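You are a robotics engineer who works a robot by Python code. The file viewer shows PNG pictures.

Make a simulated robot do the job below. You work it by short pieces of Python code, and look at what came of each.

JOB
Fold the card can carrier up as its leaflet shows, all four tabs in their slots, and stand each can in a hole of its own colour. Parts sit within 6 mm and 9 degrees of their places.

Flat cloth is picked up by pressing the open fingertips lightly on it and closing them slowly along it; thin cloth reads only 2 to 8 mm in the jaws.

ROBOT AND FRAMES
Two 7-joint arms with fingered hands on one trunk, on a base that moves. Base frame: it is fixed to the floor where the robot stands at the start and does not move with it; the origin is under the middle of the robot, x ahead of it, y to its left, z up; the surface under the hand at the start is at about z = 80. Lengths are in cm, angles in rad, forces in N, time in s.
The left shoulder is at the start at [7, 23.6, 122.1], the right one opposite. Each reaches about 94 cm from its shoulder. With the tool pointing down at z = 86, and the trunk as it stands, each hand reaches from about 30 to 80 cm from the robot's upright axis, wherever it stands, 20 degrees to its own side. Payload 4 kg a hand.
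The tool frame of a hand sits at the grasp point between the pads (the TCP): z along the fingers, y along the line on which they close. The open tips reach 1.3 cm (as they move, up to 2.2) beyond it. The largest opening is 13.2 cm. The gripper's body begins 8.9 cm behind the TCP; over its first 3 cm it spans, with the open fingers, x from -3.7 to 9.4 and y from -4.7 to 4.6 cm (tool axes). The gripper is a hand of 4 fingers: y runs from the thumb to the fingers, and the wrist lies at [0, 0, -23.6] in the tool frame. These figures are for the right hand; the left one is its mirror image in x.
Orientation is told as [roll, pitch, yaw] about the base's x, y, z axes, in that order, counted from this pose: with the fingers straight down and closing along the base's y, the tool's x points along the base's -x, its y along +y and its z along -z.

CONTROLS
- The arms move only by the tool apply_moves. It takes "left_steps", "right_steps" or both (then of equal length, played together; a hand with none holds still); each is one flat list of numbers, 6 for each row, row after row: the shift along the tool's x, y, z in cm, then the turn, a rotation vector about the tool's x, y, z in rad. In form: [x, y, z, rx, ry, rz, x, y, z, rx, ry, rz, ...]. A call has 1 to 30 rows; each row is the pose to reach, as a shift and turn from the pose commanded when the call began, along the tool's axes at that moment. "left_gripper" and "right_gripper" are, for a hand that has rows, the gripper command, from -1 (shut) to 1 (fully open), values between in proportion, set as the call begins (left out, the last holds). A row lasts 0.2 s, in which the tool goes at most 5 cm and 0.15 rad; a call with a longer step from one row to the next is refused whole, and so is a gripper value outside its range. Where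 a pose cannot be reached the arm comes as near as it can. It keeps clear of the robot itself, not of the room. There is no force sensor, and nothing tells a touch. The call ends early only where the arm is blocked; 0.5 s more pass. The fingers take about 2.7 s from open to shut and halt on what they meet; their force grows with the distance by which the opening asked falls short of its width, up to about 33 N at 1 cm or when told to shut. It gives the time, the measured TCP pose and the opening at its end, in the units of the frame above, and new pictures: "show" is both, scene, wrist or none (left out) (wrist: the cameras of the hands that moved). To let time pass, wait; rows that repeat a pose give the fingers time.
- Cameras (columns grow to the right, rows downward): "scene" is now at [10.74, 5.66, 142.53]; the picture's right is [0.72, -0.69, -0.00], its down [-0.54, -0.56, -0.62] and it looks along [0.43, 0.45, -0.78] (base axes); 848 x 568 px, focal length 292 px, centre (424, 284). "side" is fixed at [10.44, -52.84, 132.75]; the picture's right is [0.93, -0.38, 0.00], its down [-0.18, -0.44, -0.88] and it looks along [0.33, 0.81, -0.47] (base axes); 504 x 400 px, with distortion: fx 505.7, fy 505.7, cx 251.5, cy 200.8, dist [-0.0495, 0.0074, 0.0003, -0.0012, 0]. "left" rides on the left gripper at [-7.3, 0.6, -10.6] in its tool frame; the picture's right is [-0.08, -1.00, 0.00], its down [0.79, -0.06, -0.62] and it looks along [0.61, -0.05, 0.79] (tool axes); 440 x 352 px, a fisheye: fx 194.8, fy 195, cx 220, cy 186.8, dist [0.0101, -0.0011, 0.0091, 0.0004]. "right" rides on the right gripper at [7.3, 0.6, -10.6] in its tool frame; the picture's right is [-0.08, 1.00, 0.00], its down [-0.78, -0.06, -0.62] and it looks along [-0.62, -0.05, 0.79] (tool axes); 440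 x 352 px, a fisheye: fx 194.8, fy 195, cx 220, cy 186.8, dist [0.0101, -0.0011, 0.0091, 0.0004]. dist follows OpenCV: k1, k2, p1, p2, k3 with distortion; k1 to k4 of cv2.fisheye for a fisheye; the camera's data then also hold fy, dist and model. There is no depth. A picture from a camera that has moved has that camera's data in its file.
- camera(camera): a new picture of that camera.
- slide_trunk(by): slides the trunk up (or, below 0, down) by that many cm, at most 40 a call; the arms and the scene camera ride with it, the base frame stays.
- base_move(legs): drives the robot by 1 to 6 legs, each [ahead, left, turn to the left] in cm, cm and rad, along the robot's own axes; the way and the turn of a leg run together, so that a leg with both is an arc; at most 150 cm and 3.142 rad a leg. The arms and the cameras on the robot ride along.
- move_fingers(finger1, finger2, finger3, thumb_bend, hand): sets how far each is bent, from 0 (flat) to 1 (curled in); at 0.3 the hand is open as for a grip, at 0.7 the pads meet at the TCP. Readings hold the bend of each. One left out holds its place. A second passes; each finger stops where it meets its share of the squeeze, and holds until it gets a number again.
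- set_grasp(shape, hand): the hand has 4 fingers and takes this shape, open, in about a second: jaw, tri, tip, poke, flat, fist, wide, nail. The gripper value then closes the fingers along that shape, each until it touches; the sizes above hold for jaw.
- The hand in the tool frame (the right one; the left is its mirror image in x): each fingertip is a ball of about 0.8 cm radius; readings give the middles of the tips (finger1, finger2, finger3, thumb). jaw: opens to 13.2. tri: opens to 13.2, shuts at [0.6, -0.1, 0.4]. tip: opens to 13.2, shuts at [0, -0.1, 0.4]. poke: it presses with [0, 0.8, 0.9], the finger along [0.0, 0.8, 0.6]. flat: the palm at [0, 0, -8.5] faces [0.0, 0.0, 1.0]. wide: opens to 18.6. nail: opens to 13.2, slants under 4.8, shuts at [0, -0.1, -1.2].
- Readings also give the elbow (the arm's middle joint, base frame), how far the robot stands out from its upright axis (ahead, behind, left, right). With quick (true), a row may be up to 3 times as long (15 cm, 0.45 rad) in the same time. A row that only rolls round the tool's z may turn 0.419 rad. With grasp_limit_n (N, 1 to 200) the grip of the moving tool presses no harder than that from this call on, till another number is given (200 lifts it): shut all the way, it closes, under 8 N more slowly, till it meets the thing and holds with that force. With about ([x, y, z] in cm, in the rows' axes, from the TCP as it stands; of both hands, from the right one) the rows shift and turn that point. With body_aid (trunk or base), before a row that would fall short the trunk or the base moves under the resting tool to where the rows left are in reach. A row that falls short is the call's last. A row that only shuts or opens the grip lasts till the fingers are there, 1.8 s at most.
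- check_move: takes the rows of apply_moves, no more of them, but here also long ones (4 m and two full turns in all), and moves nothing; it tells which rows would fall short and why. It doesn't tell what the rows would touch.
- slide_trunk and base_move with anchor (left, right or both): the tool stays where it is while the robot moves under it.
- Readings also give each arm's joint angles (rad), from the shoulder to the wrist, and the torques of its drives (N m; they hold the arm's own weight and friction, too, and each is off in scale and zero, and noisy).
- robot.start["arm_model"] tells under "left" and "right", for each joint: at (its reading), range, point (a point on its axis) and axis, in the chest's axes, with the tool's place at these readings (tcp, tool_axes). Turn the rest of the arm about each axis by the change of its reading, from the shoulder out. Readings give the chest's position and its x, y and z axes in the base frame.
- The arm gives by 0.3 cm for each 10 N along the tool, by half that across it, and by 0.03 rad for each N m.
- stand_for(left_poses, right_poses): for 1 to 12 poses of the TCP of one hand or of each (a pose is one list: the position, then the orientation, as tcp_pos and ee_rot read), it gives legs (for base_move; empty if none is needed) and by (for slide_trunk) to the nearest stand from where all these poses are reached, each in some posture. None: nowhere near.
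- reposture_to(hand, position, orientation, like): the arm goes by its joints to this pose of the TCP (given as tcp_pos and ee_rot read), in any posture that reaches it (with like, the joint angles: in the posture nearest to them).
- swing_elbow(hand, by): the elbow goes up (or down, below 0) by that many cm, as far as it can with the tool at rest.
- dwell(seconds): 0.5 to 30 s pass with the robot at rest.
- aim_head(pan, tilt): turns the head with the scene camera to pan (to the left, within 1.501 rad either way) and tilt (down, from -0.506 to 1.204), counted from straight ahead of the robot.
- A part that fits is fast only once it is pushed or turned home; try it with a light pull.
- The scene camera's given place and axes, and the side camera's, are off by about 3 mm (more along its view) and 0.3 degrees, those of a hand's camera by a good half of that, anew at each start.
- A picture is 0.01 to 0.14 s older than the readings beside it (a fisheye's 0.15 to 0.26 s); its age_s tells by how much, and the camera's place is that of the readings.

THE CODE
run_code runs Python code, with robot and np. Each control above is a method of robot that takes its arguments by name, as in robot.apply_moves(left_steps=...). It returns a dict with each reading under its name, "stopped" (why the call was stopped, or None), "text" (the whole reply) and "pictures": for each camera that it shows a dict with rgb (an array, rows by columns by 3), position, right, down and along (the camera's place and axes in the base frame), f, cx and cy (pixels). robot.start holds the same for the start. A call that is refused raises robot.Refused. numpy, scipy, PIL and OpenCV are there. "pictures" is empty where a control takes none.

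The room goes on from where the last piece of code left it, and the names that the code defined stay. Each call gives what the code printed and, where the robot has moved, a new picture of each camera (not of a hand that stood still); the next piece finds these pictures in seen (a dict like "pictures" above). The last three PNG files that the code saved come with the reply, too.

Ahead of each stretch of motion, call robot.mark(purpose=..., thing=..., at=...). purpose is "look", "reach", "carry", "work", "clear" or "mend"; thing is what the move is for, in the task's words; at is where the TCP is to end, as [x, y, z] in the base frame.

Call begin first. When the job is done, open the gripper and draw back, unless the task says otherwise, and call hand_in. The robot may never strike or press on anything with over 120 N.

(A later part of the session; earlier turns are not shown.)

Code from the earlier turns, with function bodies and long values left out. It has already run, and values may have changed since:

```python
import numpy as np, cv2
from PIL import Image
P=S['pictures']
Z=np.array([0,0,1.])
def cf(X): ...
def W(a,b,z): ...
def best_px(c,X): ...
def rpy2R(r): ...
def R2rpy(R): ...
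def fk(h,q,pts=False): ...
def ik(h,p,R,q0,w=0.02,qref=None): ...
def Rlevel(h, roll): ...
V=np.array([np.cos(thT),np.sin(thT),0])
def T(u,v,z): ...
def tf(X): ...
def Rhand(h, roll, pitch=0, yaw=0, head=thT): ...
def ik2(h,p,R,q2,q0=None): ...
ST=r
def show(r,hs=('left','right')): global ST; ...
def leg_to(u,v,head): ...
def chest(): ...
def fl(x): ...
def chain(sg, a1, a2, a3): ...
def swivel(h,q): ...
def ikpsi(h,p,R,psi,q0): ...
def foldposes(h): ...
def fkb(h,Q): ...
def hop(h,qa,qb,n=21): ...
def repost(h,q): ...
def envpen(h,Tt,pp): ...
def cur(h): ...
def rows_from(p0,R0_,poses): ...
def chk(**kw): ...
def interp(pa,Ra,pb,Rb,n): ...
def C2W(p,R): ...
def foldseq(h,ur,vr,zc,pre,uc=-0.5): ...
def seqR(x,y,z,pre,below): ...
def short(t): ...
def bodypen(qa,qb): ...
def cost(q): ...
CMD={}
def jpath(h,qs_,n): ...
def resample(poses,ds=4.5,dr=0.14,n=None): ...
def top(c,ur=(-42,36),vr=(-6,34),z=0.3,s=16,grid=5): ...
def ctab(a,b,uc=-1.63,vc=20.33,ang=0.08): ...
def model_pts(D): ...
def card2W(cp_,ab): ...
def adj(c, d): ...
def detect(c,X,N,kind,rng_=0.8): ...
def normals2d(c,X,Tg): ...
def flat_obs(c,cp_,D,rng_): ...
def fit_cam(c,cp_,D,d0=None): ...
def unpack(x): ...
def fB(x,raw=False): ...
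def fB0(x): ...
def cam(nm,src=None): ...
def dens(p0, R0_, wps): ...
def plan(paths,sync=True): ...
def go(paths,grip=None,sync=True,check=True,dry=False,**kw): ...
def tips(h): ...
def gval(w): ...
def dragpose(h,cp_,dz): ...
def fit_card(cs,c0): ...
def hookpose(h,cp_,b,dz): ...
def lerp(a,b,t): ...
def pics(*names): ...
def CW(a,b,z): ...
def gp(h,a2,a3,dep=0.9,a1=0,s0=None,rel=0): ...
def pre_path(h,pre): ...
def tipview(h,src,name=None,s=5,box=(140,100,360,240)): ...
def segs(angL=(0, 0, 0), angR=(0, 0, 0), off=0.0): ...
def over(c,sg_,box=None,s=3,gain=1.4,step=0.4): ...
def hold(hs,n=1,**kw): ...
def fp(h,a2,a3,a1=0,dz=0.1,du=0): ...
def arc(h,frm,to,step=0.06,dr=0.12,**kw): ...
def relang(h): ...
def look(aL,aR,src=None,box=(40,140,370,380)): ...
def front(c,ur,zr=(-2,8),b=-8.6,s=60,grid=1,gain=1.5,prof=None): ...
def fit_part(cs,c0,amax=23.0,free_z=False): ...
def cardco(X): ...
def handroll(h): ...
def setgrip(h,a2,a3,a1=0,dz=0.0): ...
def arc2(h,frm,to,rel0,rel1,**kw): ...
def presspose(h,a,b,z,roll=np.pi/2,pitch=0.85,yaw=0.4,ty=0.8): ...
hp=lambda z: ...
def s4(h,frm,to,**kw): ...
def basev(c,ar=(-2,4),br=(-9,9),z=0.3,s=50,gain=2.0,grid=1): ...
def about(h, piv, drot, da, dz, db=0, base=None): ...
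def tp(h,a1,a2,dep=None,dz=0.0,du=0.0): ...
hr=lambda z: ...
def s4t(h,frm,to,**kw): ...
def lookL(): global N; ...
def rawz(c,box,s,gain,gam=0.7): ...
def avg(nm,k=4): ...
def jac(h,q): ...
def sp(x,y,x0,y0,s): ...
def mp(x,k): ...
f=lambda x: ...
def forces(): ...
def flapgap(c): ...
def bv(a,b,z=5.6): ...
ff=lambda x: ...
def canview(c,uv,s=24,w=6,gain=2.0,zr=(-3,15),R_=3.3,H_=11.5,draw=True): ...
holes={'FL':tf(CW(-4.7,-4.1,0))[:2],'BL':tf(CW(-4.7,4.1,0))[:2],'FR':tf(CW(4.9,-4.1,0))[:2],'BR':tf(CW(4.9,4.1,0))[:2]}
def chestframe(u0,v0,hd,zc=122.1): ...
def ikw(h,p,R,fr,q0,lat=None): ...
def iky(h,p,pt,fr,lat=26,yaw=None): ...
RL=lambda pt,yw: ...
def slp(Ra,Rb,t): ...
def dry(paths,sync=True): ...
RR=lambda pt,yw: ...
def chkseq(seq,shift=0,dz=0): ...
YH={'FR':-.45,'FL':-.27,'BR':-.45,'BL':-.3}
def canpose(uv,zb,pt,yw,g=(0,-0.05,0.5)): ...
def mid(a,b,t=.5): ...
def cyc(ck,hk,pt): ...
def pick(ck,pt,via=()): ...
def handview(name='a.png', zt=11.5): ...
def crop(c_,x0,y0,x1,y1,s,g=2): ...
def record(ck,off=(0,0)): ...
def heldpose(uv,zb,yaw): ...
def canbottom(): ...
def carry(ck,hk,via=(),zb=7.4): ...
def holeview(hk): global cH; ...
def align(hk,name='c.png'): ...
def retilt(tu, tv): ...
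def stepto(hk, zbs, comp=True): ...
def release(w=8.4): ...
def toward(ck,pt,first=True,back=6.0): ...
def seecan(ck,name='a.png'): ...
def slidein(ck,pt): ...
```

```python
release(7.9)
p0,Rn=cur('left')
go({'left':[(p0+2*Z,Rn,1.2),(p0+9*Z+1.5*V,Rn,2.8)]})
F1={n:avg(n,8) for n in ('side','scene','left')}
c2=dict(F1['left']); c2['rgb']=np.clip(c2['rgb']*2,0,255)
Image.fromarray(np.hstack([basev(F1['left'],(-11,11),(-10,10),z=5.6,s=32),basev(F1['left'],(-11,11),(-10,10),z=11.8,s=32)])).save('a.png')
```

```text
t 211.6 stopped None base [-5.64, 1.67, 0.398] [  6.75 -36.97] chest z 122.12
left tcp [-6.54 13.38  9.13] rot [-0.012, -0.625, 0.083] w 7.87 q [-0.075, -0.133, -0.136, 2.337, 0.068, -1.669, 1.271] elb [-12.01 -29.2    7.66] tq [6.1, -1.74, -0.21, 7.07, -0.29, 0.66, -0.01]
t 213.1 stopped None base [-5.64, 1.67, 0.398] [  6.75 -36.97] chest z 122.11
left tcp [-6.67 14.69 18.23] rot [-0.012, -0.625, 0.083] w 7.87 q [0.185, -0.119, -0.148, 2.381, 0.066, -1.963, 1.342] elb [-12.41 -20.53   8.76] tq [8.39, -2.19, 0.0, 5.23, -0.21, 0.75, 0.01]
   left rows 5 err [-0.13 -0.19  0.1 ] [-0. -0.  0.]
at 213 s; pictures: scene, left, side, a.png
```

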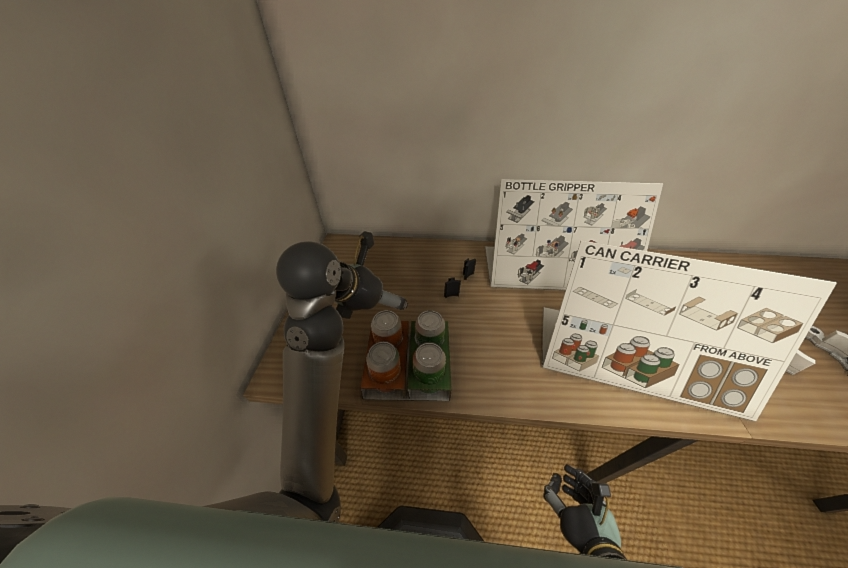

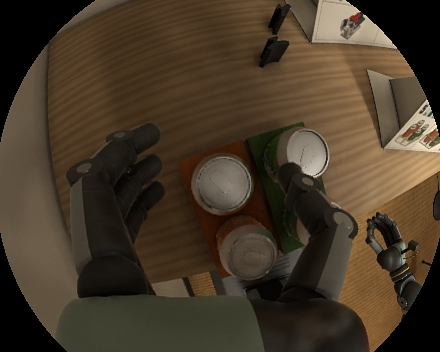

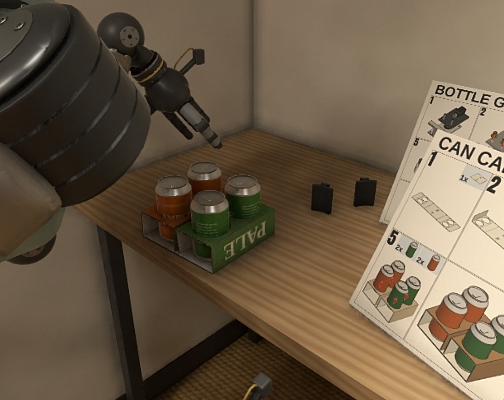

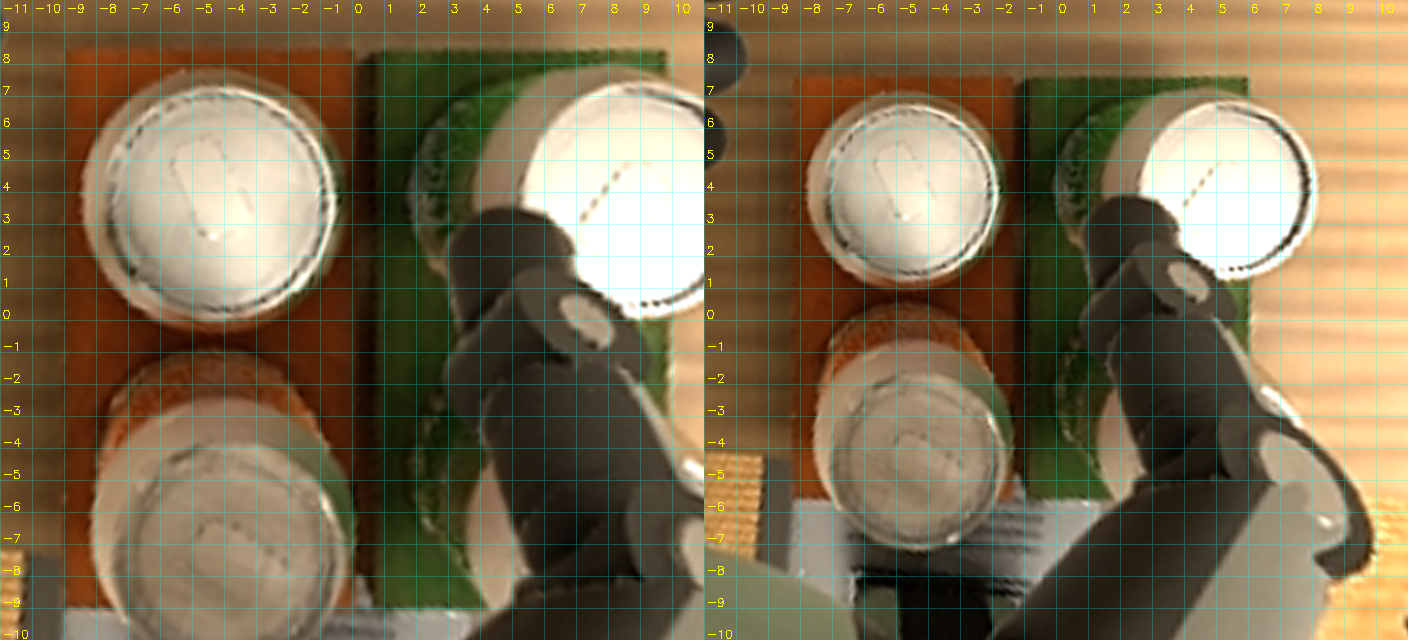

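```python
p0,Rn=cur('left')
robot.mark(purpose='clear',thing='draw back from the finished carrier',at=list(p0-30*V))
hold(('left','right'),1,left_gripper=1.0,right_gripper=1.0)
r=robot.base_move(legs=[[-30,0,0]]); show(r); CMD.clear()
F2={n:avg(n,12) for n in ('side','scene','left')}
Image.fromarray(np.vstack([front(F2['left'],(-11,11),(-1,8),s=55,gain=3),front(F2['side'],(-11,11),(-1,8),s=55,gain=2.3)])).save('a.png')
Image.fromarray(crop(F2['side'],130,145,290,290,7)).save('b.png')
Image.fromarray(np.hstack([crop(P['side'],290,60,504,400,3,1.5),crop(F2['side'],290,60,504,400,3,1.5)])).save('c.png')
```

```text
t 215.4 stopped None base [-5.64, 1.67, 0.398] [  6.75 -36.97] chest z 122.12
left tcp [-6.71 14.59 18.33] rot [-0.012, -0.625, 0.083] w 13.24 q [0.183, -0.119, -0.15, 2.381, 0.066, -1.963, 1.342] elb [-12.41 -20.53   8.76] tq [8.9, -1.85, 0.42, 5.25, -0.19, 0.72, -0.03]
right tcp [33.57 -8.75 -9.68] rot [0.0, 0.874, -2.737] w 13.19 q [-1.005, -0.208, 0.288, 2.222, -0.36, -0.311, 1.573] elb [ 23.75 -57.35  21.38] tq [-7.44, -1.1, 0.61, 7.51, 0.06, 0.74, -0.02]
t 217.9 stopped None base [-33.64, -9.79, 0.387] [  6.22 -67.22] chest z 122.08
left tcp [ -6.75 -15.54  18.21] rot [-0.012, -0.628, 0.077] w 13.24 q [0.183, -0.119, -0.15, 2.381, 0.066, -1.963, 1.342] elb [-12.63 -50.62   8.76] tq [8.79, -2.42, 0.28, 5.75, -0.22, 0.7, -0.03]
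right tcp [ 33.39 -39.25  -9.65] rot [-0.001, 0.875, -2.745] w 13.18 q [-1.005, -0.208, 0.288, 2.222, -0.36, -0.311, 1.573] elb [ 23.56 -87.83  21.47] tq [-7.25, -0.45, 0.7, 7.53, 0.07, 0.74, 0.02]
at 218 s; pictures: scene, right, left, side, a.png, b.png, c.png
```

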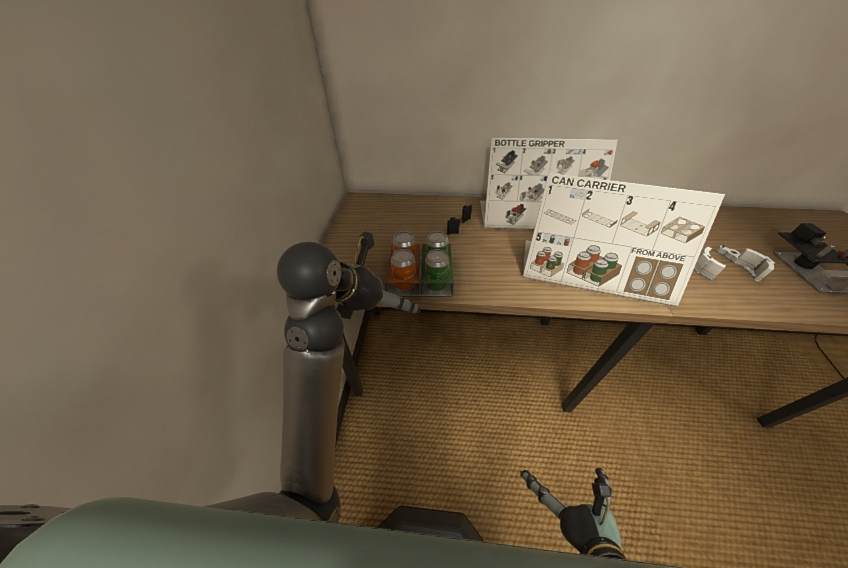

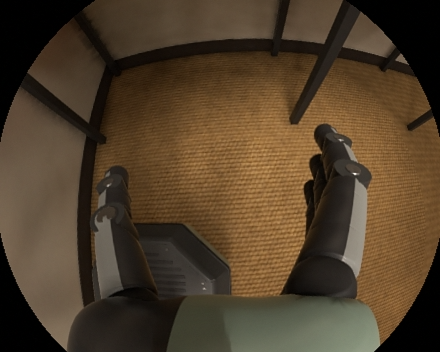

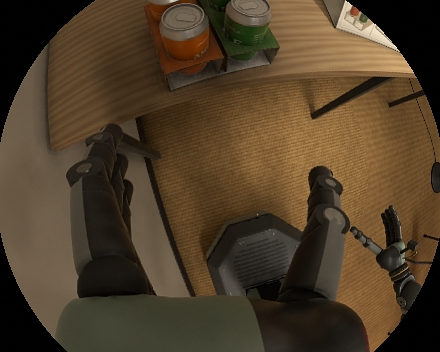

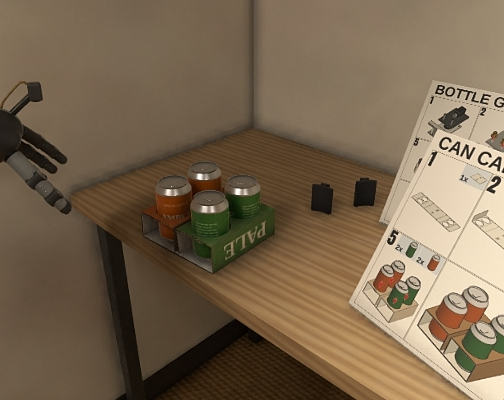

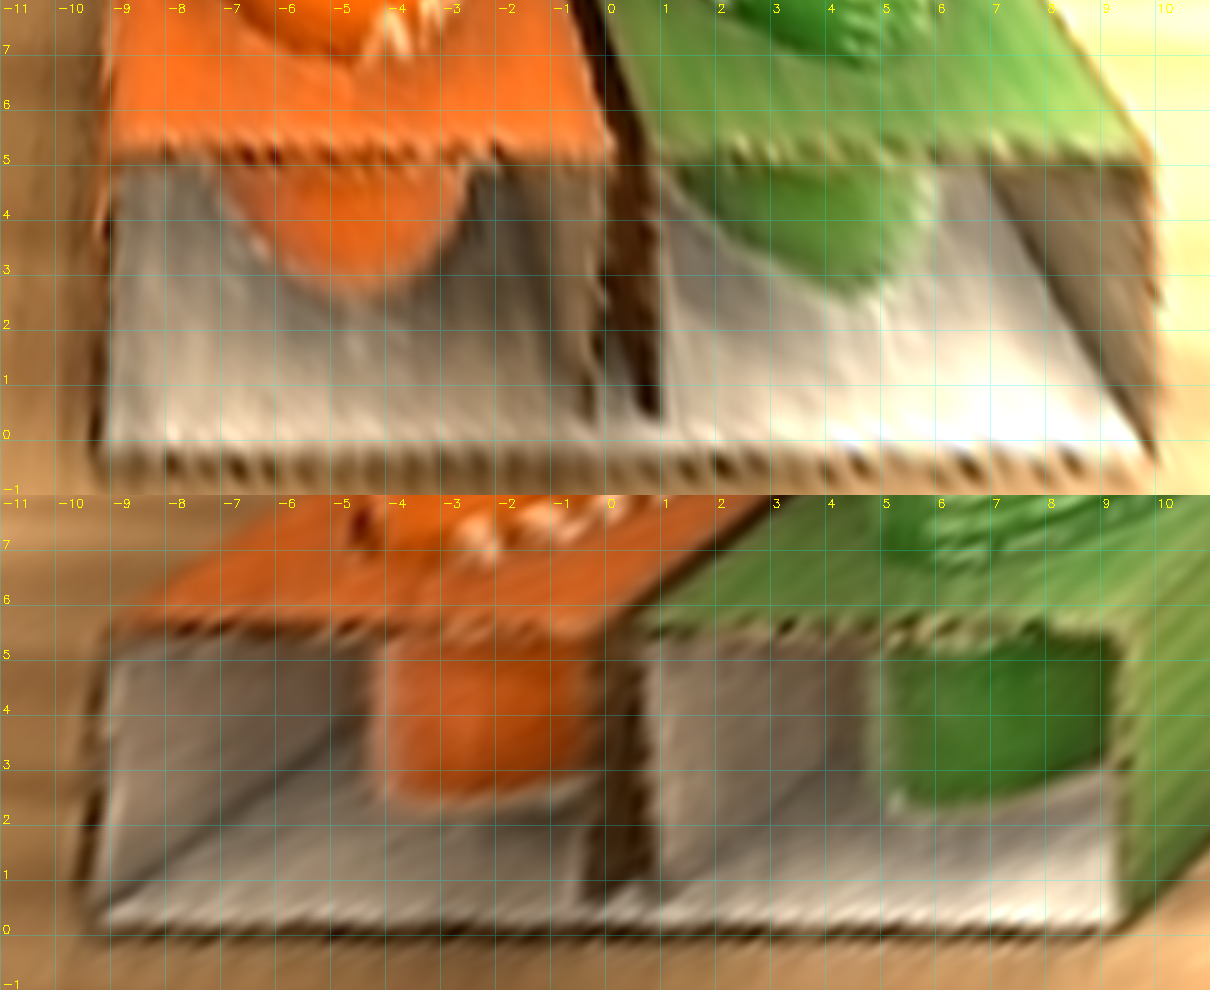

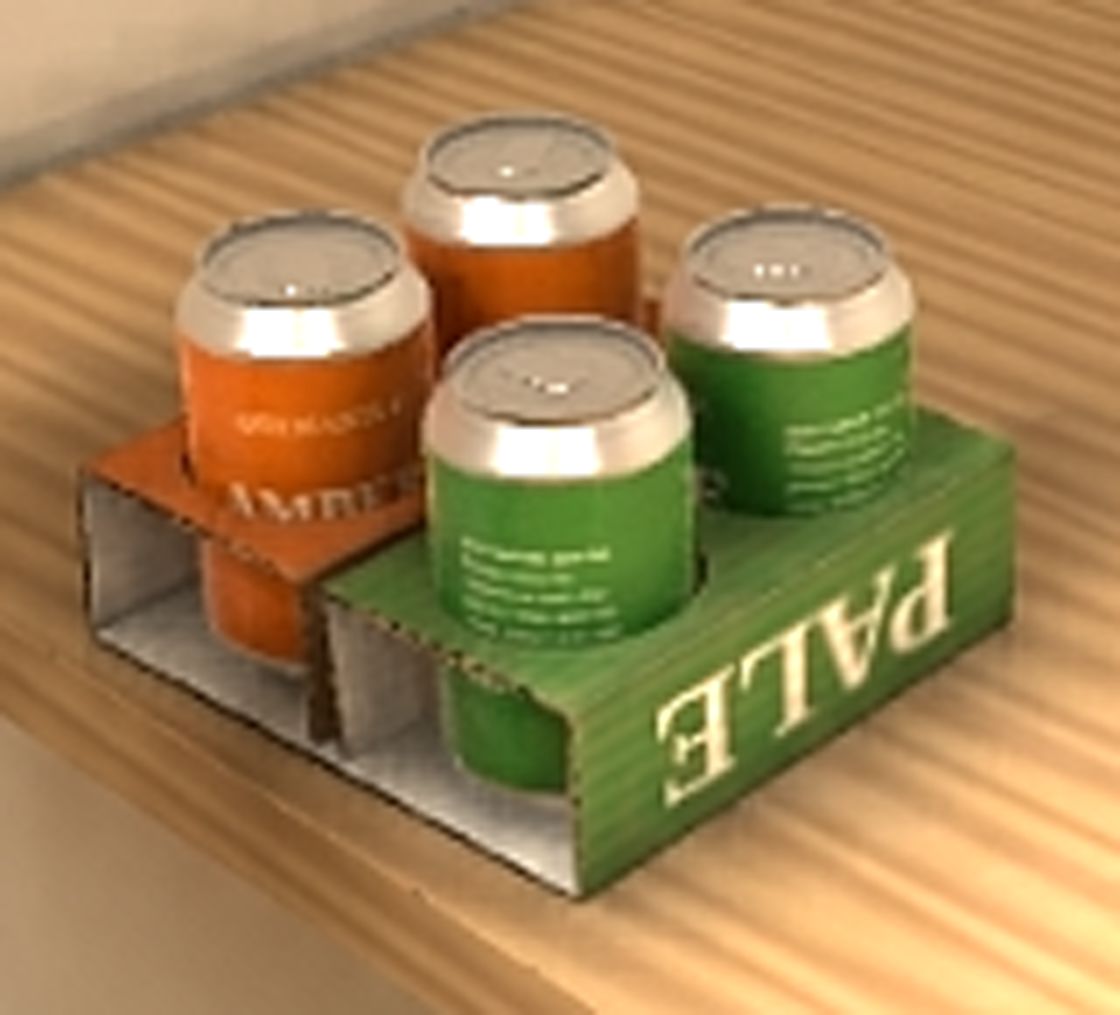

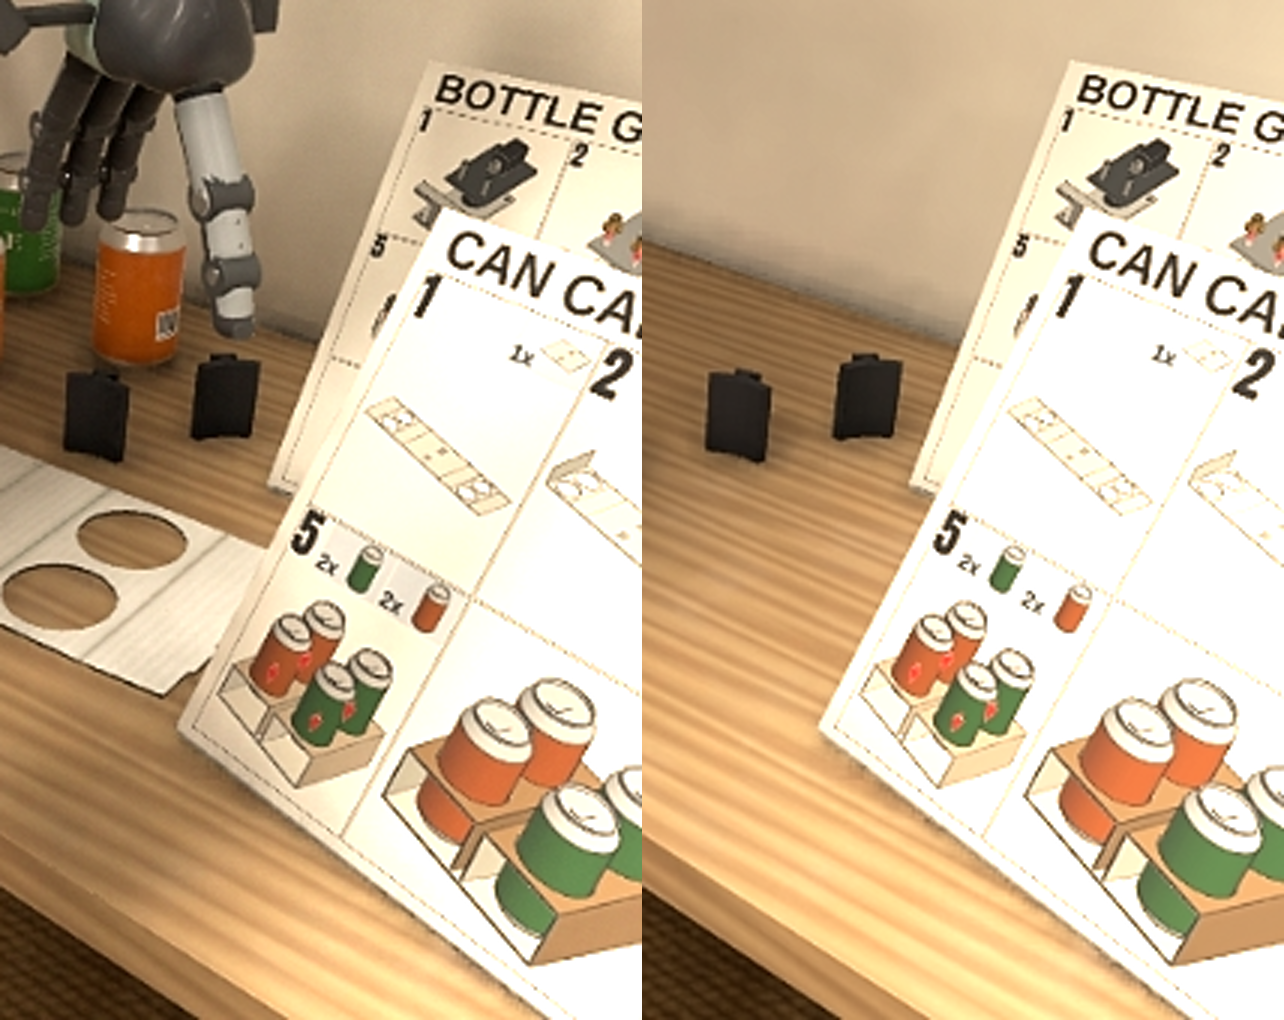

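Request:
hand_in()

```text
Handed in.
```

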